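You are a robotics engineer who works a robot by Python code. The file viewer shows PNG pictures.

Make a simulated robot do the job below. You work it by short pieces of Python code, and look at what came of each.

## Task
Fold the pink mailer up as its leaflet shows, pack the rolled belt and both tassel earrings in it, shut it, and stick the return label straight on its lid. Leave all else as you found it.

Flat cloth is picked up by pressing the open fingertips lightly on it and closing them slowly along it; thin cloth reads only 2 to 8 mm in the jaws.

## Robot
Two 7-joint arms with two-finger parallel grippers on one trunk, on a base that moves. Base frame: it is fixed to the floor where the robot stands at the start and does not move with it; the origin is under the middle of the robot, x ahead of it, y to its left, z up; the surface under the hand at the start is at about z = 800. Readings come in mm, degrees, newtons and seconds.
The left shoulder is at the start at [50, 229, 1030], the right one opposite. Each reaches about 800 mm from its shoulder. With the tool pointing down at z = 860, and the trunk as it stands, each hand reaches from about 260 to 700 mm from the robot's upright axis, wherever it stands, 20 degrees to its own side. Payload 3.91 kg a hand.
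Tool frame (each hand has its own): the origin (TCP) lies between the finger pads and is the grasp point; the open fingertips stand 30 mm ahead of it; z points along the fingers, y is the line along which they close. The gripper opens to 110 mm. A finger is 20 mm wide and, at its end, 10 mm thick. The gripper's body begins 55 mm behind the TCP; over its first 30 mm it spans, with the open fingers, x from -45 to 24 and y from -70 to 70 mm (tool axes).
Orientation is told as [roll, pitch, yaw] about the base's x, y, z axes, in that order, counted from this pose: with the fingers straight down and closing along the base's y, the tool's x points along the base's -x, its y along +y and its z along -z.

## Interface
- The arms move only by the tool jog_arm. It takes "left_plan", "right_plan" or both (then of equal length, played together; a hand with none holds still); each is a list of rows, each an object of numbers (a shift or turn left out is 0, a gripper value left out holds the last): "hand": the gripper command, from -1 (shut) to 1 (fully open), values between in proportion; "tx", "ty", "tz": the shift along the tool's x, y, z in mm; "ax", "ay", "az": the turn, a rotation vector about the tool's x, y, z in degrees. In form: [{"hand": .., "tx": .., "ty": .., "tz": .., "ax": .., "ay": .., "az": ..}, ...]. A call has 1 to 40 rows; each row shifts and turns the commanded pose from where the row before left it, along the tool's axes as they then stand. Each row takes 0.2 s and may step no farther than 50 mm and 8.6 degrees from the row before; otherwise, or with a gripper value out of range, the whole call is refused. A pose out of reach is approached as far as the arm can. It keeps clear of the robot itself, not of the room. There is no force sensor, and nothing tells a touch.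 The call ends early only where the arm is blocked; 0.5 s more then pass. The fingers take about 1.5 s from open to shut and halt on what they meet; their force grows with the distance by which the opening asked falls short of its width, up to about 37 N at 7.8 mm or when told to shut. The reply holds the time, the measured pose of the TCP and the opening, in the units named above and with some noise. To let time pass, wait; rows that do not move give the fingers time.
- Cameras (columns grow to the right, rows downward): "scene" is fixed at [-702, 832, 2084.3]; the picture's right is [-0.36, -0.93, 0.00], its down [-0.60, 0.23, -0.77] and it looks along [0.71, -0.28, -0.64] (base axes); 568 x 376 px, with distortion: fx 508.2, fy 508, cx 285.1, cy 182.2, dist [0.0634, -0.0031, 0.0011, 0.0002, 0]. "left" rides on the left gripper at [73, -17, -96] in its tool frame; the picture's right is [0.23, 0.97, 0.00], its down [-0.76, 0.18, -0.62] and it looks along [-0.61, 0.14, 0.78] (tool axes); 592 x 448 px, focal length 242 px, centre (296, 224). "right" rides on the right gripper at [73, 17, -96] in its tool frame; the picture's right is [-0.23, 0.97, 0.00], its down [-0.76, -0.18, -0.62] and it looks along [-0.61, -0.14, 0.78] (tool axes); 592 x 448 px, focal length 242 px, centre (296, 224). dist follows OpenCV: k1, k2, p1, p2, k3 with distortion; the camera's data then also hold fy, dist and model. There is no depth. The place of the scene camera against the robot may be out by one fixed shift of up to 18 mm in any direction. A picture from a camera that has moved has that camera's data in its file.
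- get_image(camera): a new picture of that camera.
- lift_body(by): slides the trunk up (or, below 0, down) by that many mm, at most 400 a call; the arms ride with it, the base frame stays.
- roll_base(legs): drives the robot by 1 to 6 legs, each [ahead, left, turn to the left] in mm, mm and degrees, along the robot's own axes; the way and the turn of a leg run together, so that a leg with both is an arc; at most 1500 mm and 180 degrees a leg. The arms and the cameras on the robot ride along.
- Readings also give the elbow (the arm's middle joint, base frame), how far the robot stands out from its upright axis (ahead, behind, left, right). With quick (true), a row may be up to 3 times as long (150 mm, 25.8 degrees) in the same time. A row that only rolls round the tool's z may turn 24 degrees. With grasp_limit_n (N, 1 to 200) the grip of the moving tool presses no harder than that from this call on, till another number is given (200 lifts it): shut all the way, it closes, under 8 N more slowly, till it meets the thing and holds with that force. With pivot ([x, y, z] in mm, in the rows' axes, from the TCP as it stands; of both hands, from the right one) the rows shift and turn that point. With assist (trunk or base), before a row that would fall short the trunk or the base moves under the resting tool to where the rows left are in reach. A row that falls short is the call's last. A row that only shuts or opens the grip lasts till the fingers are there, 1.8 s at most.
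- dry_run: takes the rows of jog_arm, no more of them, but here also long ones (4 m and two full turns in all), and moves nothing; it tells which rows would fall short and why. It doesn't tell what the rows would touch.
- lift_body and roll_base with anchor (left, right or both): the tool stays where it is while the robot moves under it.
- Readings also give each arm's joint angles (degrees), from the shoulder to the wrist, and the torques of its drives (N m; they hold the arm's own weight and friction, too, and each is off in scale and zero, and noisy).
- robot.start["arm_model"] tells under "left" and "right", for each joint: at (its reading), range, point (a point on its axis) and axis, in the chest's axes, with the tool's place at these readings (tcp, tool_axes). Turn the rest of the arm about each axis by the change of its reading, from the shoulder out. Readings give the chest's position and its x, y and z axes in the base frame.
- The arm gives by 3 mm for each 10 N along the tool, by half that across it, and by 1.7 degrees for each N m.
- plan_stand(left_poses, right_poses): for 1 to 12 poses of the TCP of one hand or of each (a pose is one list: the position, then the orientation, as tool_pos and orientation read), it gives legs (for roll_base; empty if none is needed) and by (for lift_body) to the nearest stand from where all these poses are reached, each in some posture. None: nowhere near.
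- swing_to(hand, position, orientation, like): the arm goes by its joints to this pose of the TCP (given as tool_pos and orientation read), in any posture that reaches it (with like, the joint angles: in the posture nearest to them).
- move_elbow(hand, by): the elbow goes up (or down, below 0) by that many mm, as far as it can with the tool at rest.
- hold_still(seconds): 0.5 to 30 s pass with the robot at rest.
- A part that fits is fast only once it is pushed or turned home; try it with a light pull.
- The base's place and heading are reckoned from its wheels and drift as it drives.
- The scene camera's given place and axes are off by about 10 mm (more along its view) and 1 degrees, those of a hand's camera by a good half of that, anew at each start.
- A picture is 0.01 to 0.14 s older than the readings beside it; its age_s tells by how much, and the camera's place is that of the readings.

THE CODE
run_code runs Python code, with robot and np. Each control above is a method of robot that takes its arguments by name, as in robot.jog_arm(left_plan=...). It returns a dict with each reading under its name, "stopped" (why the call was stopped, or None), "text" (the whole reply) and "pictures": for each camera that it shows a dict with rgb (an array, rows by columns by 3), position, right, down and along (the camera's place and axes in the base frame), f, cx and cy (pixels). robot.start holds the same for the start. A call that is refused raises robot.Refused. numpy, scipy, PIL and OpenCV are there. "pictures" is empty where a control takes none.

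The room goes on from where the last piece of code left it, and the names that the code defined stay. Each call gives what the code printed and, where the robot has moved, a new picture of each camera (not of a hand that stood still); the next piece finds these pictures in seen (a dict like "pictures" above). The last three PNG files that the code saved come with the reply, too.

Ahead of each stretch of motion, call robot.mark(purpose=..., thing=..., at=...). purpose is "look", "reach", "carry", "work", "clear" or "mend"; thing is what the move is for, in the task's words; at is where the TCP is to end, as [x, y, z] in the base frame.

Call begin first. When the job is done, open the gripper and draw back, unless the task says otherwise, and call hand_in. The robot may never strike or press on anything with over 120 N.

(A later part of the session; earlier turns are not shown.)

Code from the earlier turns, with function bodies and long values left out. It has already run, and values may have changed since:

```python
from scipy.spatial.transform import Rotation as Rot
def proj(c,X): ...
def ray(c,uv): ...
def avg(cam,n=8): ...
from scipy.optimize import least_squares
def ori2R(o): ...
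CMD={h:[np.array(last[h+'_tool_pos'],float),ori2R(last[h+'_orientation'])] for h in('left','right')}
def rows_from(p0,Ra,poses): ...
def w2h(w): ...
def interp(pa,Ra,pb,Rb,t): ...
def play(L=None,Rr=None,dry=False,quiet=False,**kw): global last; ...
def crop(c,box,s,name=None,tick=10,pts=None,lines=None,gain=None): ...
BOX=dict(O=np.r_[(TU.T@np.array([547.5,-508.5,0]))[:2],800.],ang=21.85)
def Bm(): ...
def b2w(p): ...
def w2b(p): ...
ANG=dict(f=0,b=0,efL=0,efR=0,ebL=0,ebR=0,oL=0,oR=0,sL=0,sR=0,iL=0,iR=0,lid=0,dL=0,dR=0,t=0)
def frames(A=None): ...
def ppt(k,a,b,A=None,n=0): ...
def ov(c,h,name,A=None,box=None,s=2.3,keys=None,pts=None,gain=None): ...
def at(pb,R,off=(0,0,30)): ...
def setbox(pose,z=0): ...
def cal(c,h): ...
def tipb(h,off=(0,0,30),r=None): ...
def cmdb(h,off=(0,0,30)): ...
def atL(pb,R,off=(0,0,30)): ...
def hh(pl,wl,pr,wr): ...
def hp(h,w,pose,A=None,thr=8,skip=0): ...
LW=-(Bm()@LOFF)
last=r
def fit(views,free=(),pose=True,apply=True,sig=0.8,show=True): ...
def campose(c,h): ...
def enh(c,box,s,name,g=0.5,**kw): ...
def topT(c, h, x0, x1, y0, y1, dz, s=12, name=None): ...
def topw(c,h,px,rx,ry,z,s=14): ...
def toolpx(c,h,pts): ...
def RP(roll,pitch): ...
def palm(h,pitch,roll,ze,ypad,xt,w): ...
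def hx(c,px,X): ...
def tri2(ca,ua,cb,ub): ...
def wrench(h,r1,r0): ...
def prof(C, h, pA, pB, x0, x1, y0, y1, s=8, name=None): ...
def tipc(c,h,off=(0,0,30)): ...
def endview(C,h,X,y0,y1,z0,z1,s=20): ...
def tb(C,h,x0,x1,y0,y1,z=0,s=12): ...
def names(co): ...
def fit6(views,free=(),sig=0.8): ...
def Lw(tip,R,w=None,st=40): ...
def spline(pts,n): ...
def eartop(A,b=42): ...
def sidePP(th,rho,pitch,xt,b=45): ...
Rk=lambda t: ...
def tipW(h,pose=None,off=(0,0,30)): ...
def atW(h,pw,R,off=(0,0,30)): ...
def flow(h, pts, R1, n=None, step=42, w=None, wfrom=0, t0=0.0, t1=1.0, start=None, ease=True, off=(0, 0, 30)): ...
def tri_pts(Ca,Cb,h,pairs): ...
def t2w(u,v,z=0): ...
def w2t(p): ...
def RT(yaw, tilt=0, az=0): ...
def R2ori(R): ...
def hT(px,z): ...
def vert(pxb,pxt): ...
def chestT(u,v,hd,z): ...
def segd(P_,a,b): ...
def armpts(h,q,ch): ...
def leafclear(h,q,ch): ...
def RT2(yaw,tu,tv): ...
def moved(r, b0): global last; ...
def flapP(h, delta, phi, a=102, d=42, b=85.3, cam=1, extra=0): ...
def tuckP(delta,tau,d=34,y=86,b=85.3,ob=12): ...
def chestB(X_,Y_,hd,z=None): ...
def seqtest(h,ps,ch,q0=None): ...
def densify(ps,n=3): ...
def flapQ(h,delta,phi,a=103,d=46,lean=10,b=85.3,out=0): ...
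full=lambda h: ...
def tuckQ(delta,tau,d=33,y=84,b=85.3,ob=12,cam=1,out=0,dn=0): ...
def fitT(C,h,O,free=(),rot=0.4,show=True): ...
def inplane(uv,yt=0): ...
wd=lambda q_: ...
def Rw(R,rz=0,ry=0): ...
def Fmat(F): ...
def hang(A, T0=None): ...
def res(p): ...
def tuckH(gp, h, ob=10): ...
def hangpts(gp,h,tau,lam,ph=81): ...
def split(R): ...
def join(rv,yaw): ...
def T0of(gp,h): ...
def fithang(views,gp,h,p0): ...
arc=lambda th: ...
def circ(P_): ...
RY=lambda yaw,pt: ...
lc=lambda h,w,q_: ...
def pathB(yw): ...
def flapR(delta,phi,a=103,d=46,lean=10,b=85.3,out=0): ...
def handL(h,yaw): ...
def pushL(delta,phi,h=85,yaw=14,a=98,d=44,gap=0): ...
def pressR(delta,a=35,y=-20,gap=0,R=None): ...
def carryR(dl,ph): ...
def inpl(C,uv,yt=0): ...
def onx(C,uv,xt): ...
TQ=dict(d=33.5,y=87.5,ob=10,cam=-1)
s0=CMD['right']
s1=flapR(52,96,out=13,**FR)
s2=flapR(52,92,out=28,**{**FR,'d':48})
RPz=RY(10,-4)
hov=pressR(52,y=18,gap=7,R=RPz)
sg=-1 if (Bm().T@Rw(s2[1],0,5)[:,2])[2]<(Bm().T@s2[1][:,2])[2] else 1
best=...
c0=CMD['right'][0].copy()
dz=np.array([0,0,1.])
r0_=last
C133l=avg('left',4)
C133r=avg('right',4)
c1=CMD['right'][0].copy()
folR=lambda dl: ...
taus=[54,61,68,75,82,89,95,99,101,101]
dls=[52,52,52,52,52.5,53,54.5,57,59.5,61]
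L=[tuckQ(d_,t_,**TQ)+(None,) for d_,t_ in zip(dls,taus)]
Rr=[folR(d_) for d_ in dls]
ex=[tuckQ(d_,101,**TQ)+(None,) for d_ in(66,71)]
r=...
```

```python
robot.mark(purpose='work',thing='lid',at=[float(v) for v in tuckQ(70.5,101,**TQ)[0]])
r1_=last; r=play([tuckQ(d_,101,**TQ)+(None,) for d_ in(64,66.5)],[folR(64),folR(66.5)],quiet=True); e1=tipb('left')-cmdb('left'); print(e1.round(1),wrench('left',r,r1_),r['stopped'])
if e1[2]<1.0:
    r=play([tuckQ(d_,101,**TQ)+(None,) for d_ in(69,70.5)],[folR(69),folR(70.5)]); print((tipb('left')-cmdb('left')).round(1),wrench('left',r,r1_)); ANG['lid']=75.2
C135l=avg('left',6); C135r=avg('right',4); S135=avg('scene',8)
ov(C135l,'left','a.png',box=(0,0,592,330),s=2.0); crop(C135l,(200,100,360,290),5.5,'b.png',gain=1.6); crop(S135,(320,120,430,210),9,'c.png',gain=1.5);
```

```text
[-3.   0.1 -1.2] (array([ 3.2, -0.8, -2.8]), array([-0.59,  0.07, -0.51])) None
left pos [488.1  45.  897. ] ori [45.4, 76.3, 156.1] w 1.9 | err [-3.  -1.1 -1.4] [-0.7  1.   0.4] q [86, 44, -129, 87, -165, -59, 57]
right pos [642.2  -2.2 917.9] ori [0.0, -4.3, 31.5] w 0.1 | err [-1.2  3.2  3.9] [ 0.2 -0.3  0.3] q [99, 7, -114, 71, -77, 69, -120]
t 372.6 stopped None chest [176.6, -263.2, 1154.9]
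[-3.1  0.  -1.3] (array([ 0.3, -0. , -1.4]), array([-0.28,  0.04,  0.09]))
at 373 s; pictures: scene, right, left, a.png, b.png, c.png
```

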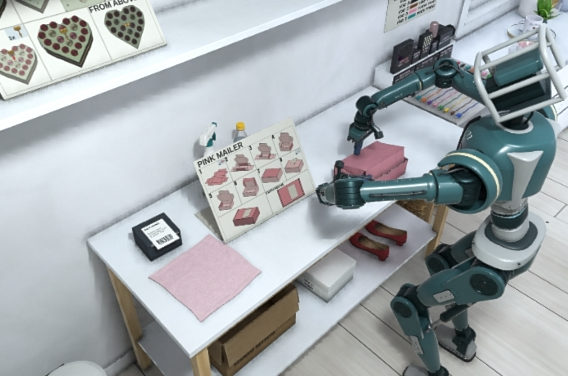

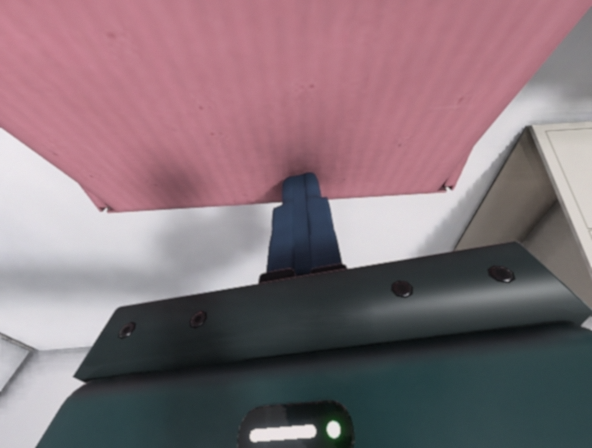

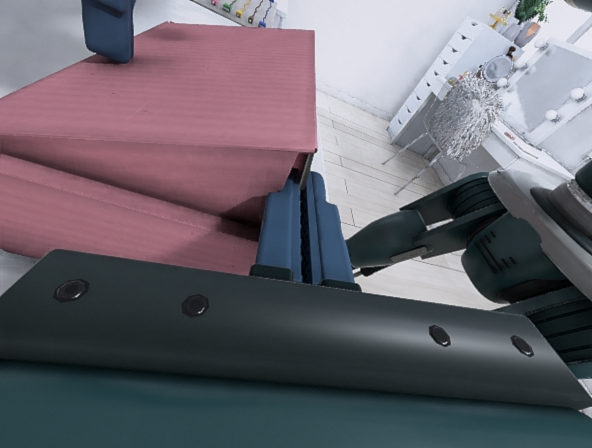

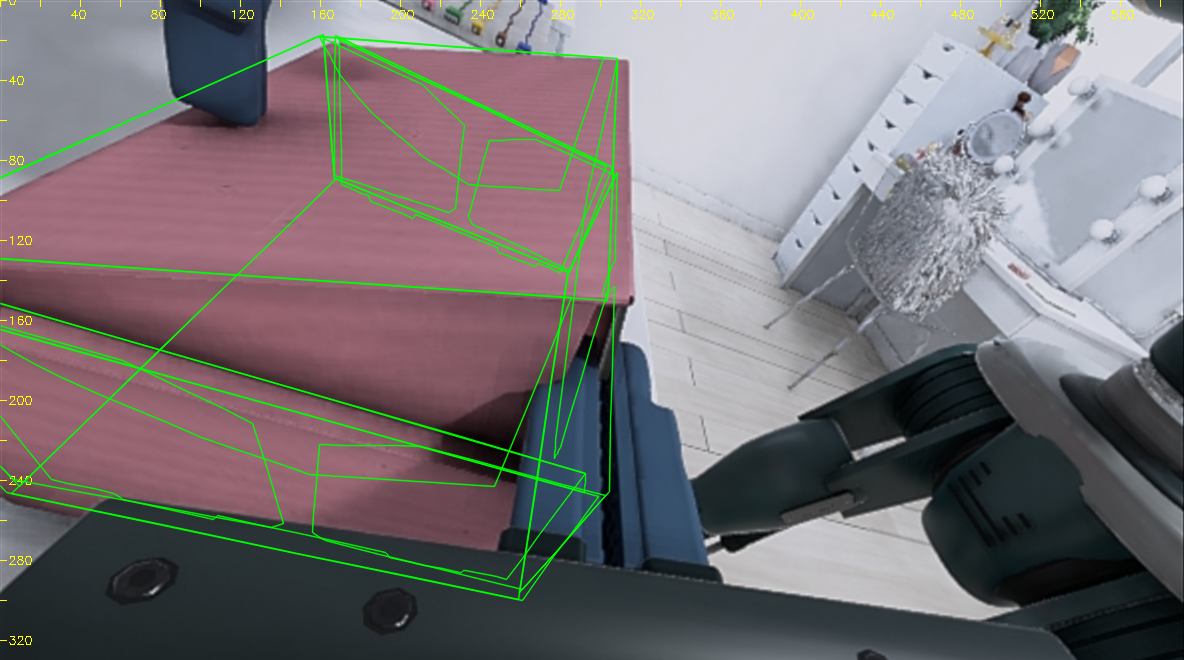

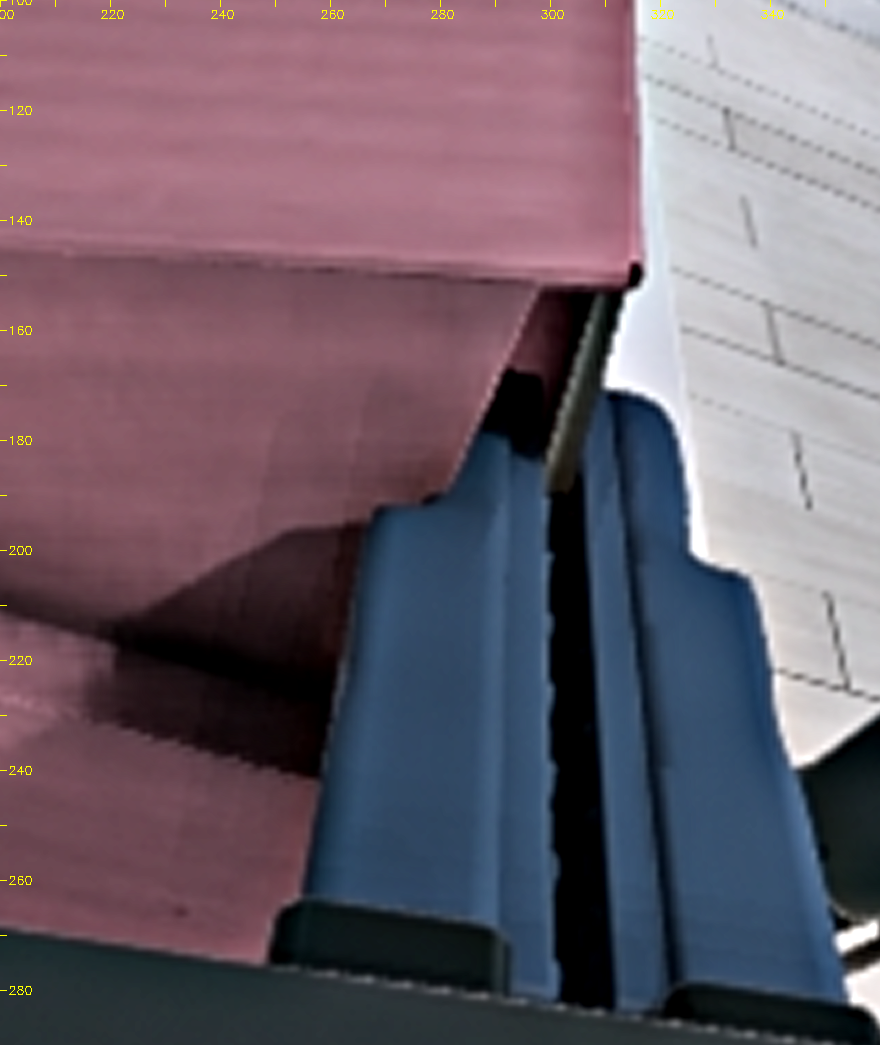

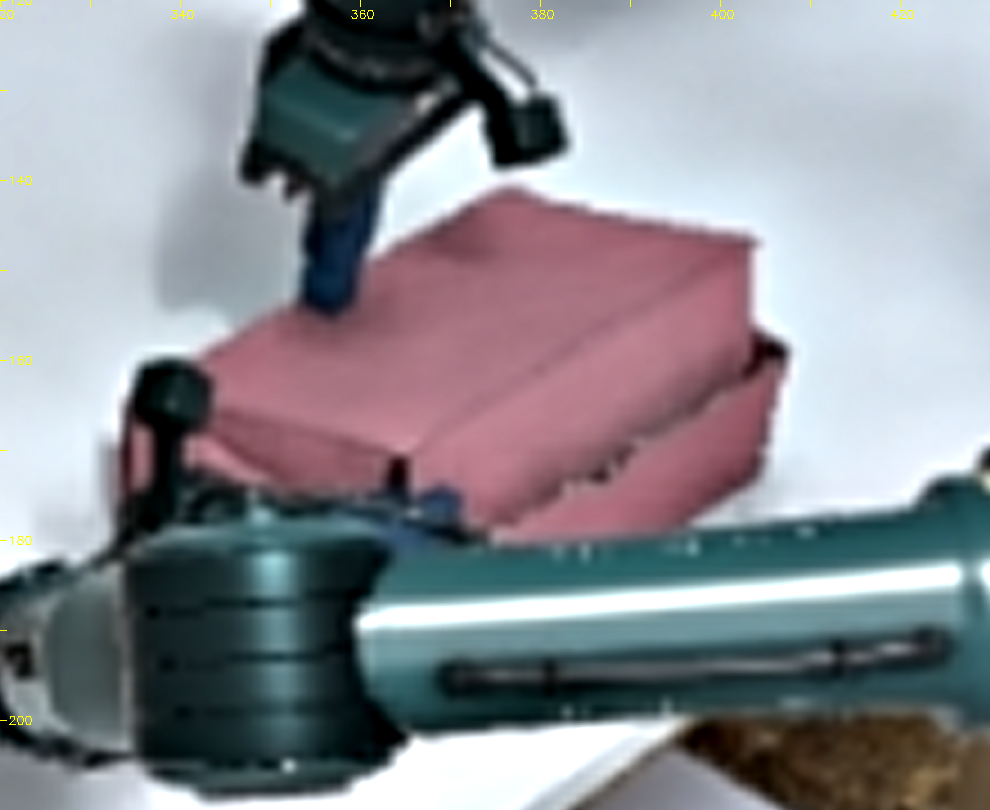

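```python
q1=tuckQ(70.5,97,**TQ); q2=tuckQ(70.5,94,**TQ); yo=q2[1][:,1]*np.sign((Bm().T@q2[1][:,1])[0])*-1; print((Bm().T@yo).round(2))
zo=-q2[1][:,2]; p2=q2[0]+1.2*yo
L=[q1+(None,),q2+(None,),(p2,q2[1],None),(p2,q2[1],w2h(7.5)),(p2+8*zo,q2[1],None),(p2+26*zo,q2[1],None),(p2+48*zo+[0,0,3],q2[1],None),(p2+60*zo+[0,0,6],q2[1],None)]
rr=play(L,None,dry=True)
if 'every row' in rr[0]['text']:
    robot.mark(purpose='clear',thing='tuck flap',at=[float(v) for v in L[-1][0]])
    r=play(L,None); ANG['t']=93; print(tipb('left'),tipb('right'))
    C136l=avg('left',6); C136r=avg('right',4); S136=avg('scene',8)
    ov(C136l,'left','a.png',box=(0,0,592,330),s=2.0); ov(C136r,'right','b.png',box=(0,0,592,330),s=2.0); crop(S136,(320,120,430,210),9,'c.png',gain=1.5)
```

```text
[-0.96 -0.    0.27]
left every row is in reach
left pos [467.2 100.1 914.3] ori [58.6, 70.9, 168.6] w 7.6 | err [-0.9 -0.5 -1.3] [-0.1  0.7  0.2] q [92, 47, -135, 83, -165, -69, 64]
right pos [641.8  -3.1 913.6] ori [0.1, -4.0, 31.5] w 0.1 | err [-1.6  2.3 -0.4] [0.1 0.1 0.3] q [99, 7, -114, 71, -77, 69, -120]
t 374.9 stopped None chest [176.8, -263.1, 1154.8]
[-67.6202039  148.48301216 107.5998992 ] [61.63217302 21.57376297 80.28753358]
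at 375 s; pictures: scene, right, left, a.png, b.png, c.png
```

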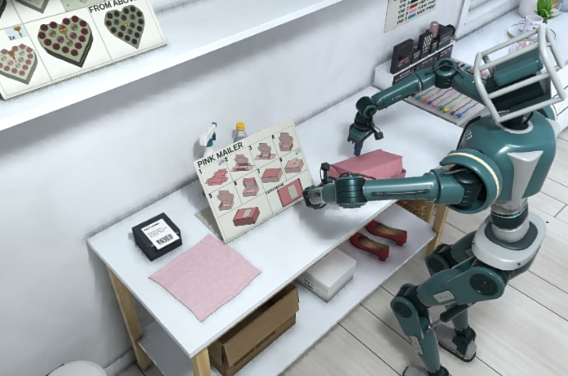

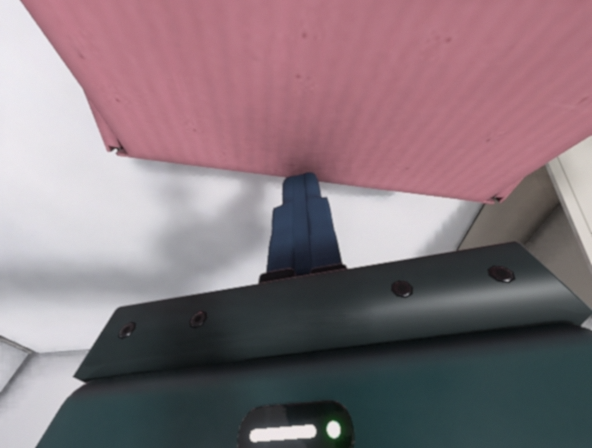

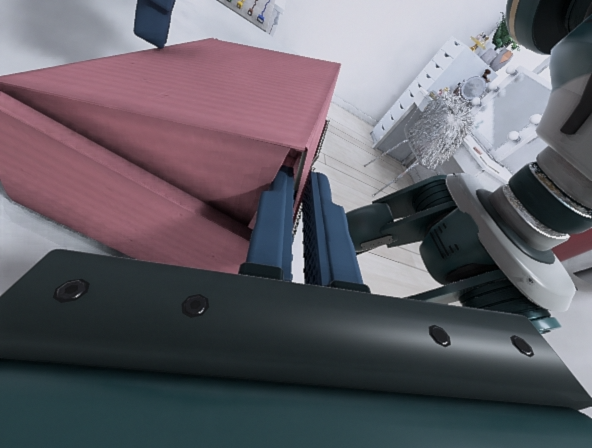

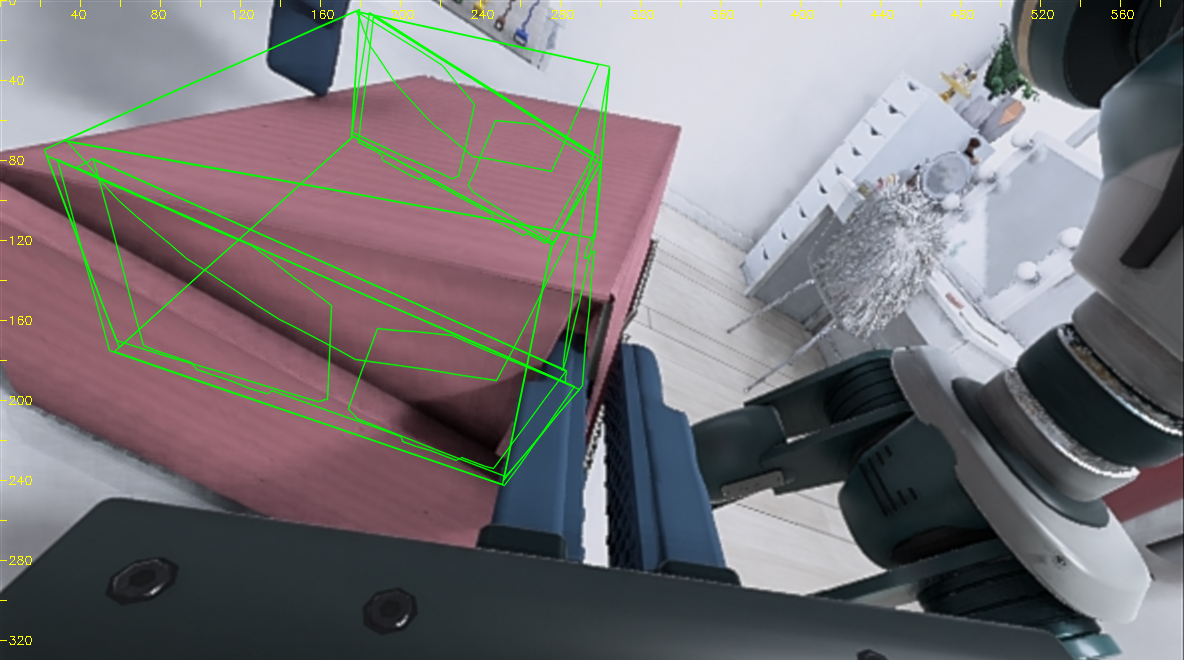

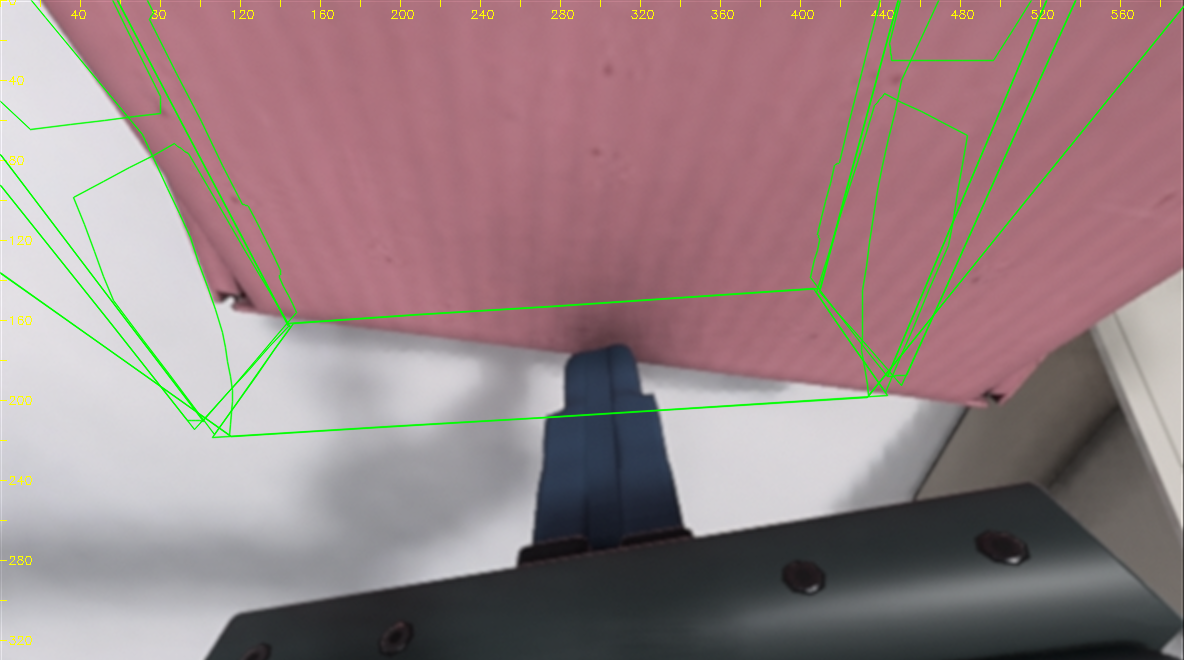

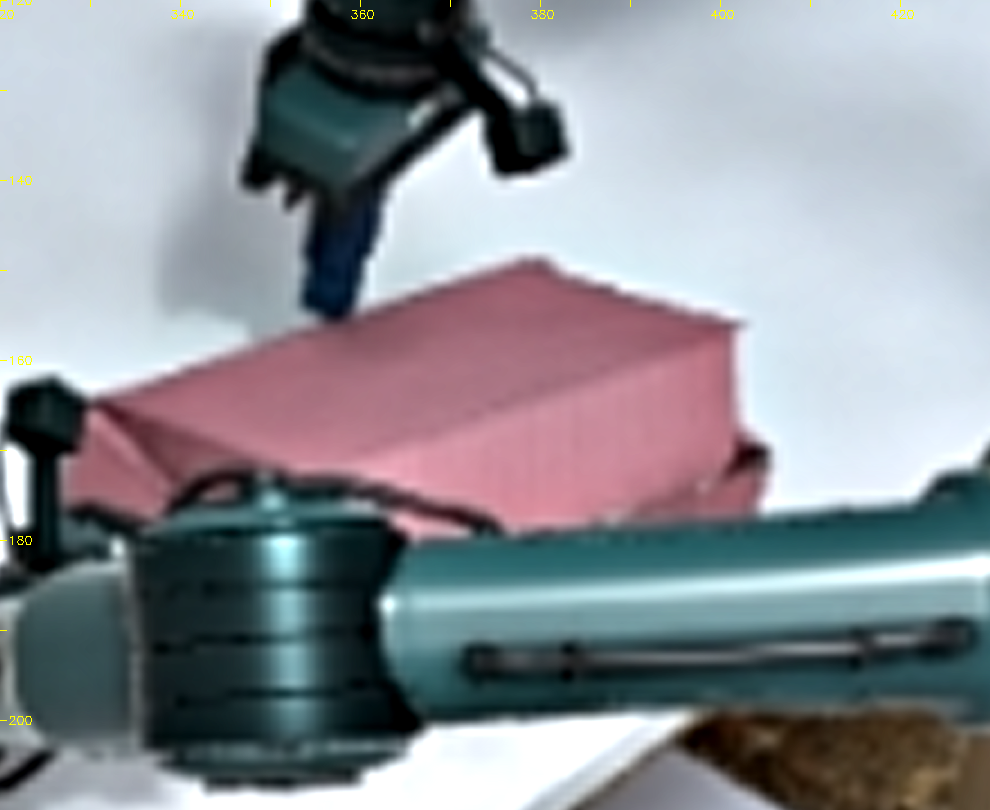

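```python
crop(C136l,(230,100,350,270),6,'a.png',gain=1.6)
OR={('b',-115.7,71.7,-2):(117,154),('b',115.7,71.7,-2):(493,203),('line',('lid',-109,0,-2),('lid',-109,147,-2)):[(21,0),(75,72)],('line',('lid',109,0,-2),('lid',109,147,-2)):[(530,175),(591,135)]}
OL={('lid',109,147.5,-2):(306,149),('lid',-109,147.5,-2):(340.5,63.5),('b',-115.7,71.7,-2):(212,38),('line',('b',-115.7,71.7,-2),('b',115.7,71.7,-2)):[(0,75),(100,58)],('f',-115.7,72,-1):(327,120),
    ('line',('oL',-70,0,-2),('oL',70,0,-2)):[(15,198),(120,257)],('line',('f',115.7,72,-1),('f',-115.7,72,-1)):[(316,155),(296,222)],('line',('dL',140.5,0,-2),('dL',119,63.5,-2)):[(290,150),(250,226)]}
B2=dict(O=BOX['O'].copy(),ang=BOX['ang'])
p_=fit([(C136r,'right',OR),(C136l,'left',OL)],free=('lid',),apply=False)
p6=fit6([(C136r,'right',OR),(C136l,'left',OL)],free=('lid',))
```

```text
pose [-24.1  49.2 -11.8] +- [1.2 2.1 0.2] {'lid': '72.0+-0.7'} cam [[-0.7, -1.6, -3.8], [0.7, 1.5, -1.7]]
res [-0.  -1.4 -3.2  1.   0.4  0.1 -5.5  0.2  2.8  2.2 -0.1  0.1  1.4 -1.4 -8.5  9.5  3.5 -4.6  1.8 -3.2  6.8  3.2  6.9 -1.   2.  -5.1 -5.6 -3.9 -4.2 -1.5 -0.5
  1.  -0.6 -0.1]
pose [-19.1  49.7   0.9   1.8  -3.2 -11.6] {'lid': np.float64(70.0)} res [ 0.1 -1.9 -0.1  1.1 -0.9 -0.3 -0.4  0.4  2.9  0.4 -0.8 -0.1  1.8  0.1  0.4  0.5  0.2  0.4 -0.6 -1.1  0.  -0.6 -0.6  7.4  2.9 -2.3 -1.8 -1.2 -0.6 -0.8 -0.2
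  0.5  0.   0.  -0.  -0.1 -0.2]
at 375 s; pictures: a.png
```

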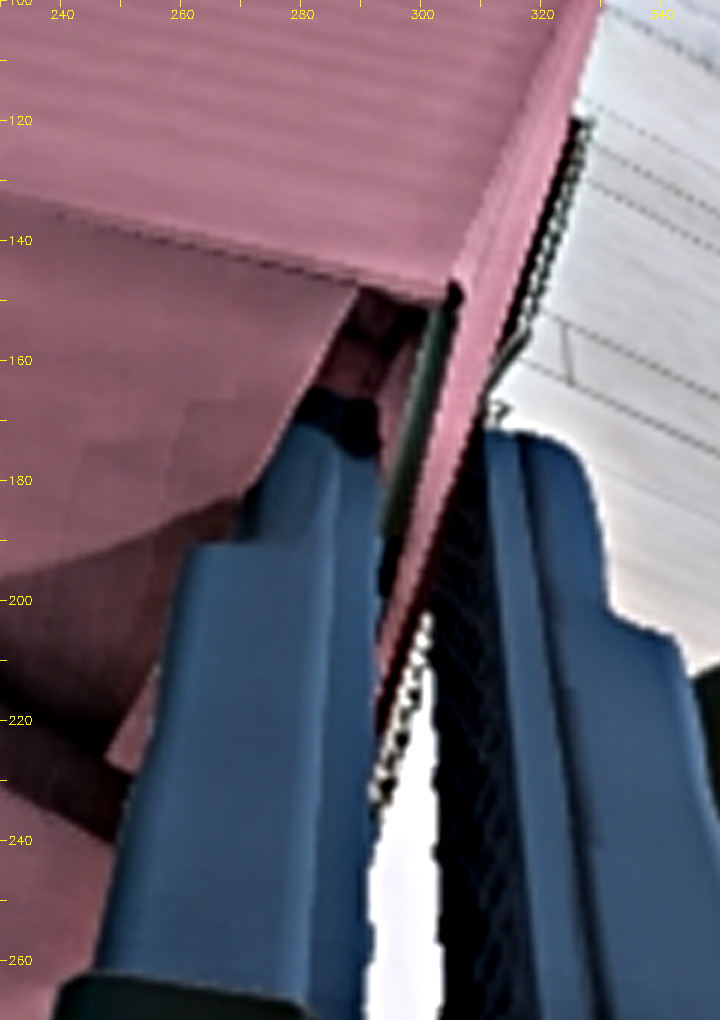

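```python
crop(C136l,(262,135,332,245),10,'a.png'); crop(C136l,(0,20,260,275),4,'b.png',gain=1.6)
def fitR(C,h,O,free,p0,prior=0.0):
    def geo(p):
        A=dict(zip(free,p[6:])); F=frames(A); Q=Rot.from_rotvec(np.radians(p[3:6])).as_matrix()
        return lambda k:b2w(Q@(F[k[0]][0]+k[1]*F[k[0]][1]+k[2]*F[k[0]][2]+k[3]*F[k[0]][3])+p[:3])
    c0=cal(C,h)
    def res(p):
        W=geo(p); r=[]
        for k,uv in O.items():
            if k[0]=='line':
                nrm=np.cross(W(k[1])-c0['position'],W(k[2])-c0['position']); nrm/=np.linalg.norm(nrm); r+=[ray(c0,u)@nrm*c0['f']/0.8 for u in uv]
            else: r+=list((proj(c0,W(k))-np.array(uv))/0.8)
        return np.r_[r,(p-p0)/np.r_[30,30,8,5,5,10,[15]*len(free)]]
    s=least_squares(res,p0,loss='soft_l1'); sd=np.sqrt(np.diag(np.linalg.inv(s.jac.T@s.jac))); print(s.x.round(1),'+-',sd.round(1)); print(s.fun.round(1)); return s.x,geo(s.x)
OL={('lid',109,147.5,-2):(305.5,148),('lid',-109,147.5,-2):(340.5,63.5),('b',-115.7,71.7,-2):(212,38),('line',('b',-115.7,71.7,-2),('b',115.7,71.7,-2)):[(0,75),(100,58)],('f',-115.7,72,-1):(327,120),
    ('line',('oL',-70,0,-2),('oL',70,0,-2)):[(15,198),(120,257)],('line',('f',115.7,72,-1),('f',-115.7,72,-1)):[(319,148),(301,204),(294,232)],('line',('dL',140.5,0,-2),('dL',119,63.5,-2)):[(289.5,148.5),(273,181),(248,226)],
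    ('line',('t',105,0,-1),('t',104,51,-1)):[(303,152),(296,186)],('line',('lid',109,0,-2),('lid',109,147,-2)):[(230,134),(120,110)]}
px,Wf=fitR(C136l,'left',OL,('lid','t','dL'),np.array([-19,50,3,0,0,-11.6,72,93,90.]))
pl,Rl=campose(C136l,'left')
for k in(('t',105,0,0),('t',104.5,22,0),('t',104,42,0),('t',92,22,-2.5),('t',92,42,-2.5),('dL',133,22,-1),('dL',126,42,-1),('sL',-60,3,-2.5),('f',100,72,-1)): print(k,(Rl.T@(Wf(k)-LW-pl)).round(1))
```

```text
[-20.3  48.8  -0.7   1.7  -2.6 -11.5  70.5  97.4  98.6] +- [ 0.7  2.   0.8  0.2  0.5  0.2  0.7  1.4 11.8]
[-1.1  2.  -0.4 -0.1 -0.7 -1.   1.2  0.2 -0.   5.8  2.2 -3.6 -0.9 -1.7  0.2 -0.4 -1.1  0.3  4.8 -0.   1.5  2.2 -0.  -0.  -0.5  0.3 -0.5  0.  -0.1  0.3  0.6]
('t', 105, 0, 0) [26.  -2.7 15. ]
('t', 104.5, 22, 0) [ 4.2 -3.5 17.7]
('t', 104, 42, 0) [-15.7  -4.3  20.1]
('t', 92, 22, -2.5) [ 5.2  1.3 29.4]
('t', 92, 42, -2.5) [-14.7   0.4  31.4]
('dL', 133, 22, -1) [  3.1 -15.3  17.8]
('dL', 126, 42, -1) [-16.8 -20.   23.5]
('sL', -60, 3, -2.5) [-30.7 -16.9  12.2]
('f', 100, 72, -1) [-39.4   4.3  24.7]
at 375 s; pictures: a.png, b.png
```

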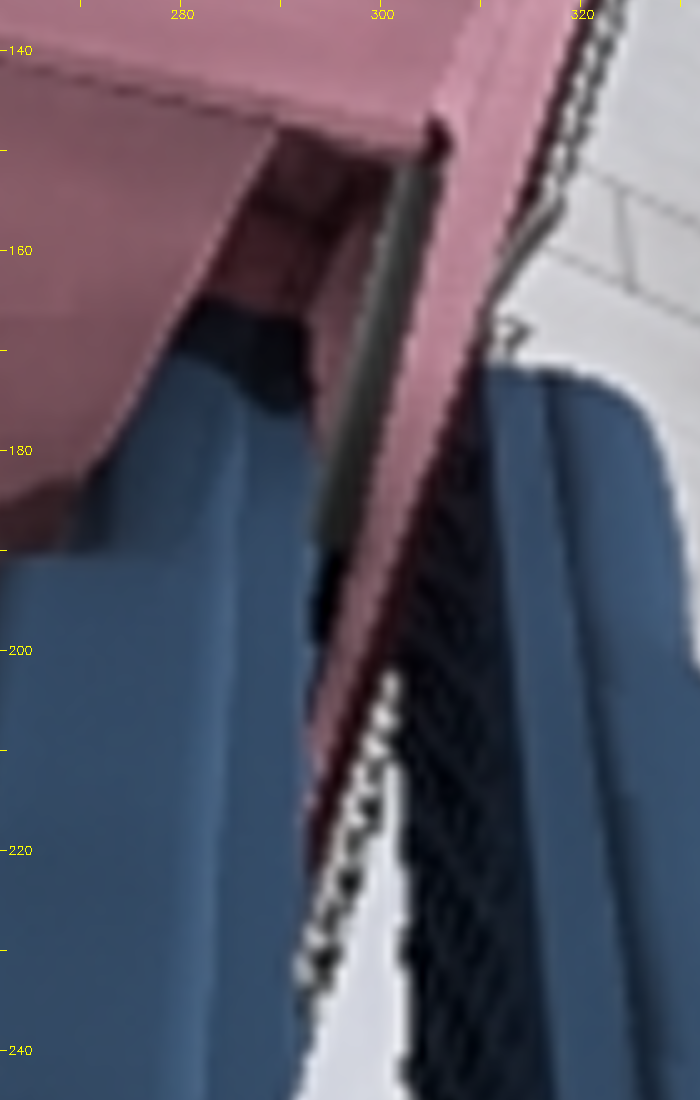

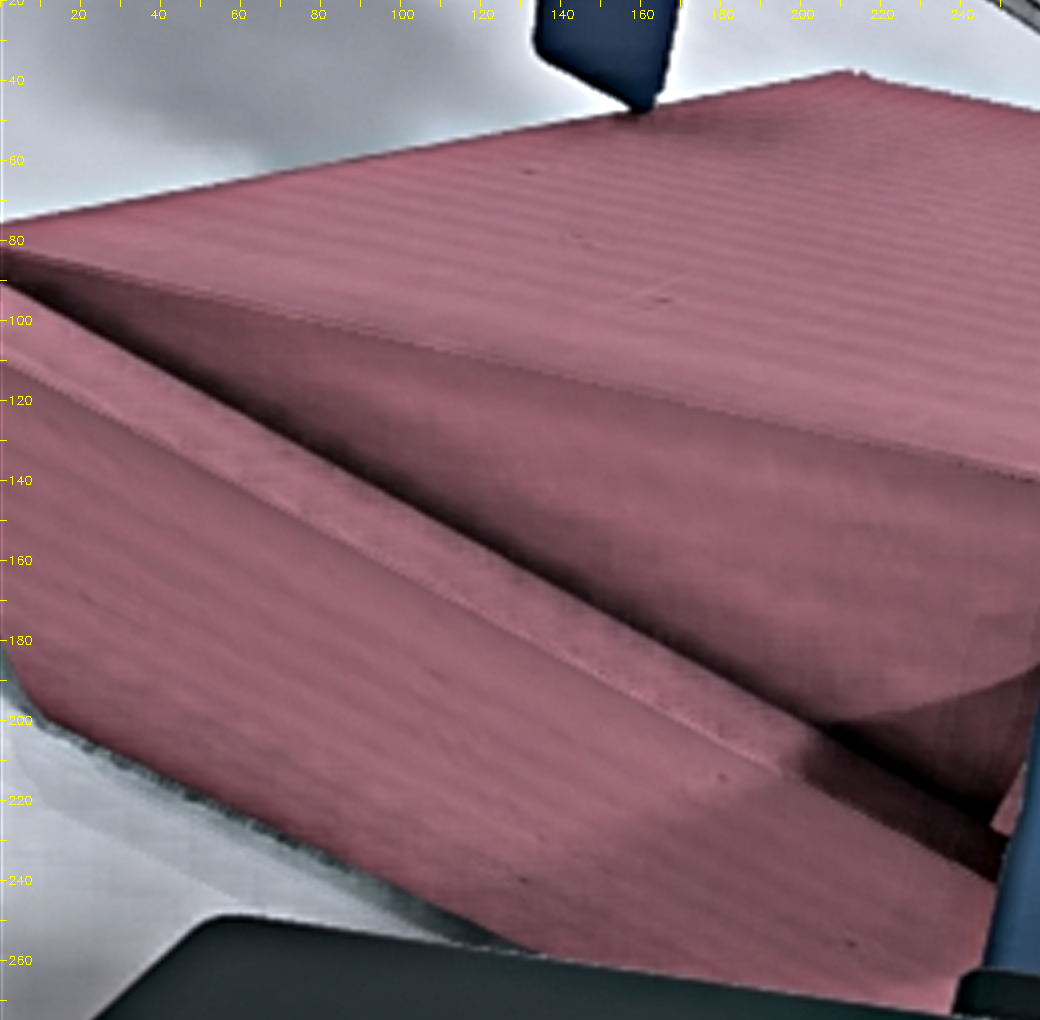

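```python
Q=Rot.from_rotvec(np.radians(px[3:6])).as_matrix(); Fl=frames({'lid':px[6]})['lid']; Ma=Q@Fmat(Fl); oa=Q@Fl[0]+px[:3]
Qb=Rot.from_euler('z',-11.5,degrees=True).as_matrix(); Fb=frames({'lid':76.2})['lid']; Mb=Qb@Fmat(Fb); ob_=Qb@Fb[0]+np.array([px[0]+1,px[1]-3,1.5])
M=Mb@np.linalg.inv(Ma); tb_=cmdb('left'); tn=M@(tb_-oa)+ob_; print('tip moves',(tn-tb_).round(1),np.degrees(Rot.from_matrix(M).as_rotvec()).round(1))
Rn_=Bm()@M@Bm().T@CMD['left'][1]; eL=(atL(tn,Rn_),Rn_)
L=[tuple(CMD['left'])+(None,)]+[tuple(interp(*CMD['left'],*eL,f_))+(None,) for f_ in(0.3,0.7,1.0)]
setbox([px[0]+1,px[1]-3,-11.5]); ANG.update(lid=76.2,t=96,f=87.5)
for t_ in((397,-450),(397,-300),(397,-150),(625,-61)): print(t_,w2b(t2w(*t_,800)).round())
print(cmdb('right'),split(CMD['right'][1]))
RC=RY(10,0); hov=(at([-68,-124,95],RC),RC)
t0=cmdb('right'); Rr=flow('right',b2w([t0+[2,-6,24],[55,-70,128],[-10,-126,130],[-68,-124,95]]),RC,n=8)
for q_ in Rr: print(w2b(tipW('right',q_[:2])).round(),hp('right',0,q_[:2],A={'lid':70},thr=22),hh(eL,8,q_,0)[0])
L2=L+[L[-1]]*(len(Rr)-len(L))
r=robot.dry_run(left_plan=rows_from(*CMD['left'],L2),right_plan=rows_from(*CMD['right'],Rr)); print(r['text'])
```

```text
tip moves [  3.2   0.3 -12.5] [-2.5 -2.9 -0.1]
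(397, -450) [ -67. -254.   -3.]
(397, -300) [ -99. -107.   -3.]
(397, -150) [-130.   39.   -3.]
(625, -61) [ 74. 174.  -3.]
[ 85.37318754 -10.2246121   80.64384595] (array([ 1.46600491, -3.72167027,  0.        ]), np.float64(21.500000000000004))
[ 87. -14.  98.] {'lid': (20.0, 0)} 135.9
[ 78. -37. 121.] {} 156.9
[ 58. -66. 127.] {} 170.6
[ 36. -94. 132.] {} 186.2
[   9. -117.  134.] {'lid': (19.9, 0), 'dR': (20.9, 0)} 197.9
[ -23. -129.  124.] {'lid': (9.8, 0), 'dR': (9.4, 0)} 195.9
[ -54. -127.  105.] {'lid': (2.2, 1), 't': (7.2, 1), 'dR': (2.6, 1)} 179.9
[ -68. -124.   95.] {'lid': (8.1, 1), 't': (4.9, 1), 'sR': (20.7, 0), 'iR': (21.8, 0), 'dR': (10.2, 0)} 171.0
every row is in reach
at 375 s; pictures: scene
```

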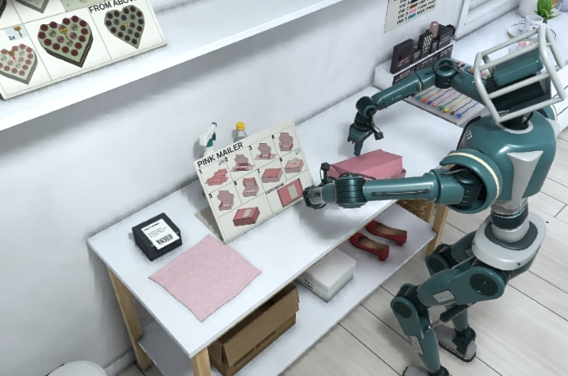

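```python
RC=Bm()@Rot.from_euler('xy',[9,-6],degrees=True).as_matrix()@ori2R([0,0,8]); print((Bm().T@RC[:,2]).round(2))
hov=(at([-69,-126,94],RC),RC)
Rr=flow('right',b2w([t0+[2,-6,24],[55,-76,130],[-12,-142,132],[-58,-140,110],[-69,-126,94]]),RC,n=9,t1=0.7); cl_=[]
for q_ in Rr:
    d_=hp('right',0,q_[:2],A={'lid':72},thr=22); cl_+=[v[0] for v in d_.values()]; print(w2b(tipW('right',q_[:2])).round(),d_)
L2=L+[L[-1]]*(len(Rr)-len(L))
r=robot.dry_run(left_plan=rows_from(*CMD['left'],L2),right_plan=rows_from(*CMD['right'],Rr)); print(r['text'])
if 'every row' in r['text'] and min(cl_)>9:
    robot.mark(purpose='mend',thing='pink mailer',at=[float(v) for v in hov[0]])
    r=play(L2,Rr); print(tipb('left'),cmdb('left'),tipb('right'))
    C137l=avg('left',6); C137r=avg('right',6)
    ov(C137l,'left','a.png',box=(0,0,592,330),s=2.0); ov(C137r,'right','b.png',box=(0,0,592,330),s=2.0); crop(C137l,(262,115,342,245),8,'c.png')
```

```text
[ 0.1   0.16 -0.98]
[ 87. -13.  97.] {'lid': (19.8, 0)}
[ 80. -35. 121.] {}
[ 63. -63. 128.] {}
[ 45. -92. 132.] {}
[  23. -119.  135.] {}
[  -4. -139.  134.] {}
[ -36. -146.  124.] {}
[ -62. -136.  106.] {'lid': (17.9, 1), 't': (21.7, 1), 'dR': (15.9, 0)}
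[ -69. -126.   94.] {'lid': (12.3, 1), 't': (11.1, 0), 'oR': (20.8, 0), 'sR': (21.2, 0), 'dR': (11.4, 0)}
every row is in reach
left pos [468.3 101.5 901.1] ori [61.1, 74.7, 171.0] w 7.6 | err [-2.5 -0.6 -0.7] [-0.1  0.7  0.3] q [89, 46, -135, 79, -162, -72, 58]
right pos [ 508.1 -149.9  925.4] ori [8.1, -7.2, 18.0] w 0.1 | err [-2.2 -0.3 -1.5] [ 0.  -0.   0.3] q [111, 28, -120, 128, -97, 58, -69]
t 377.2 stopped None chest [175.9, -262.3, 1153.2]
[-66.21855776  92.0272633   95.68865362] [-63.77999328  92.17136733  96.48224479] [ -71.20054082 -125.90742723   92.54789875]
at 377 s; pictures: scene, right, left, a.png, b.png, c.png
```

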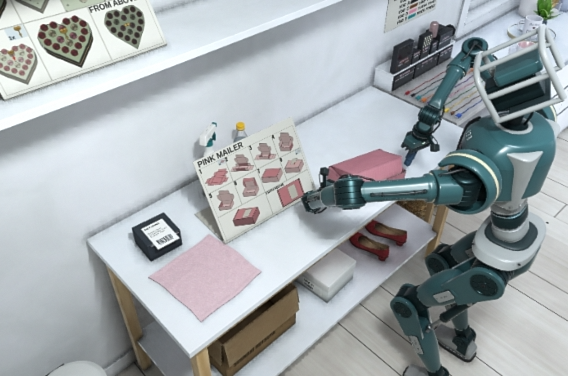

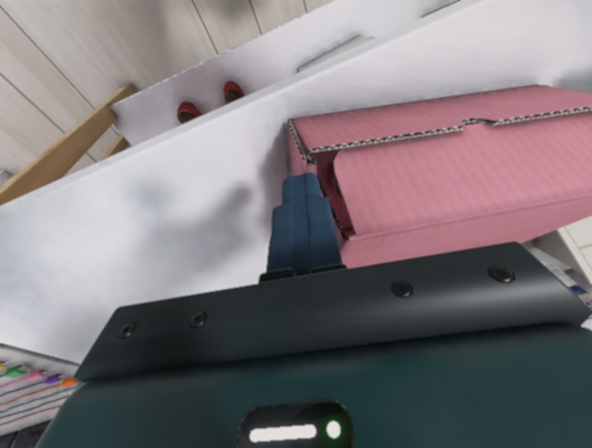

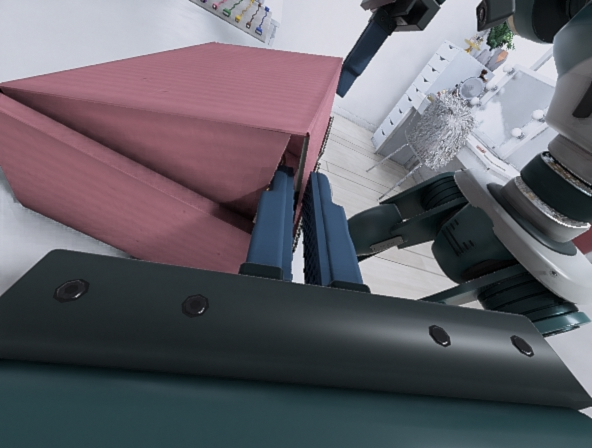

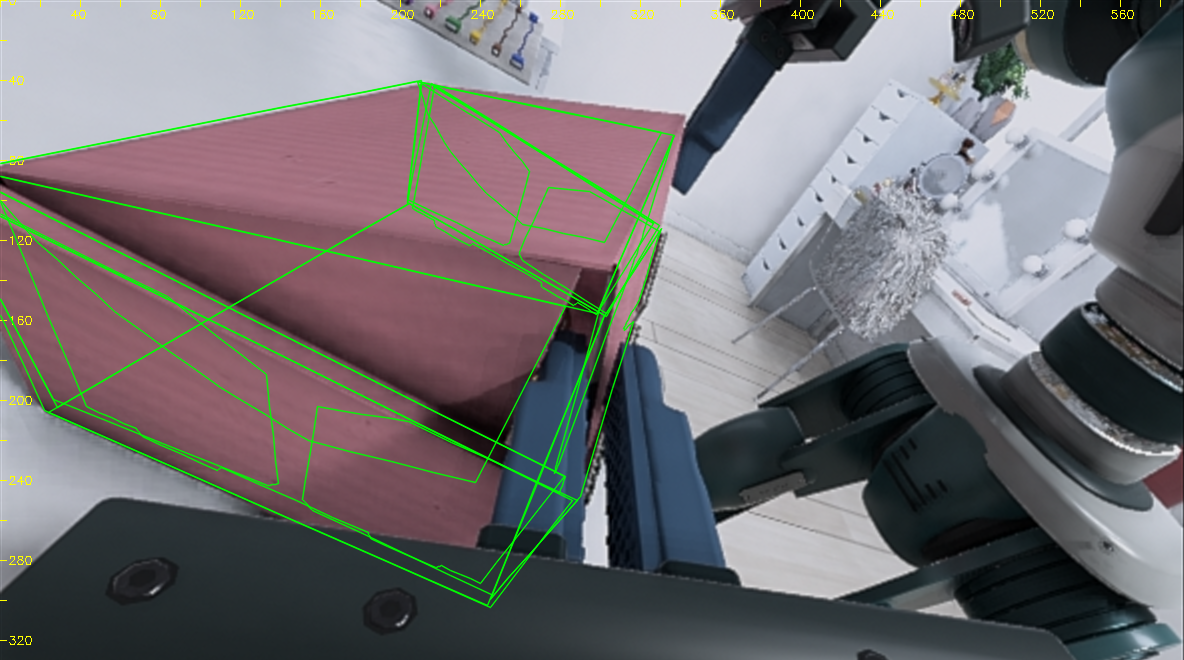

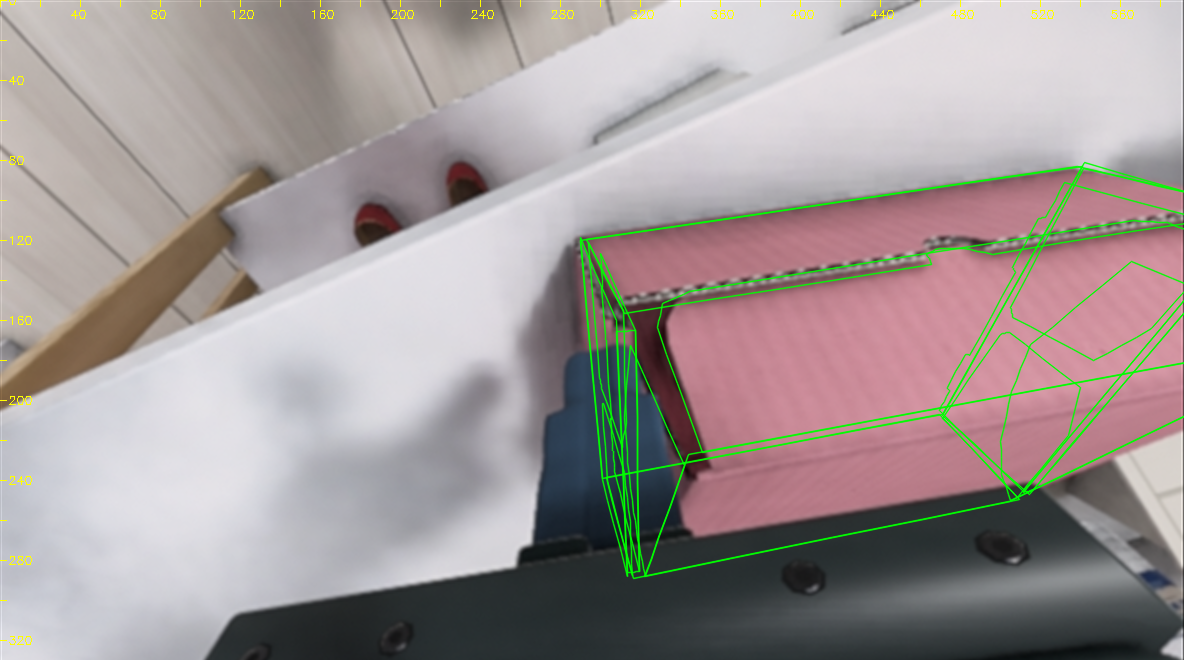

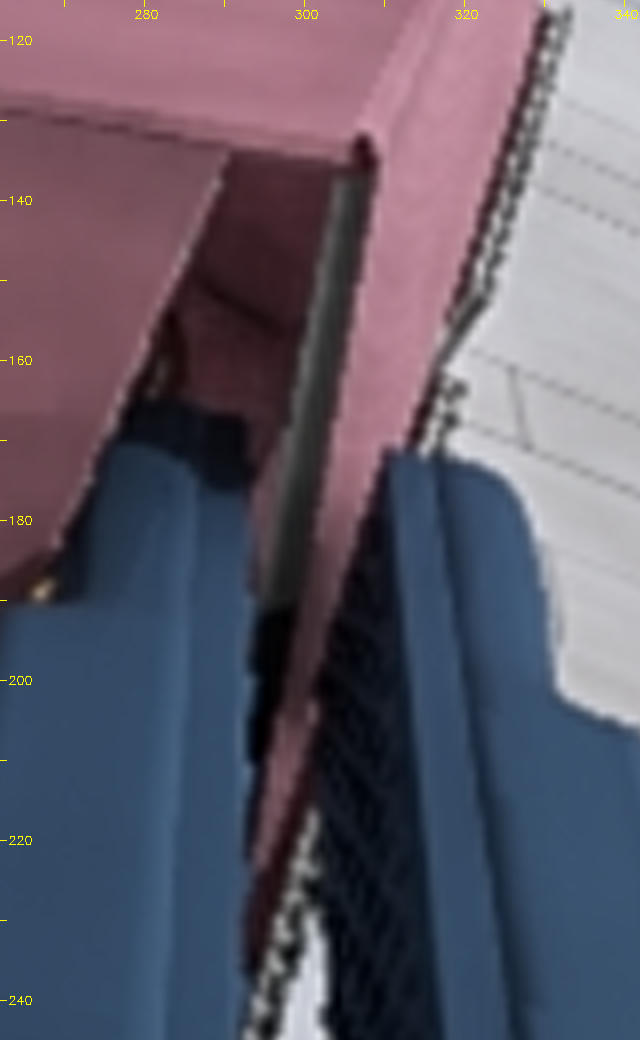

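```python
Rr=[(at([-68.5,-125,z],RC),RC,None) for z in(83,76,72.5)]
zo=-CMD['left'][1][:,2]; pL=CMD['left'][0]; RL_=CMD['left'][1]
L=[(pL,RL_,None)]*4+[(pL+d_*zo,RL_,None) for d_ in(4,12,24,34)]
robot.mark(purpose='clear',thing='tuck flap',at=[float(v) for v in L[-1][0]])
r0_=last; r=play(L,Rr); print(tipb('left'),tipb('right'),cmdb('right'),wrench('right',r,r0_))
C138l=avg('left',6); C138r=avg('right',6)
ov(C138l,'left','a.png',box=(0,0,592,330),s=2.0); ov(C138r,'right','b.png',box=(0,0,592,330),s=2.0);
```

```text
left pos [458.1 134.8 905.3] ori [61.2, 74.8, 171.1] w 7.6 | err [-1.8  0.8 -0.8] [-0.2  0.6  0.3] q [89, 47, -136, 75, -163, -78, 59]
right pos [ 507.8 -148.1  904. ] ori [8.3, -7.1, 18.0] w 0.1 | err [-2.8  0.4 -1.4] [0.2 0.2 0.4] q [109, 27, -122, 127, -102, 56, -66]
t 379.2 stopped None chest [176.8, -263.5, 1153.6]
[-70.65928299 126.56568073  99.92509151] [ -71.26092195 -123.98775047   71.1562682 ] [ -68.5 -125.    72.5] (array([-0.6, -4.5,  1.9]), array([ 0.73, -0.19,  0.01]))
at 379 s; pictures: scene, right, left, a.png, b.png
```

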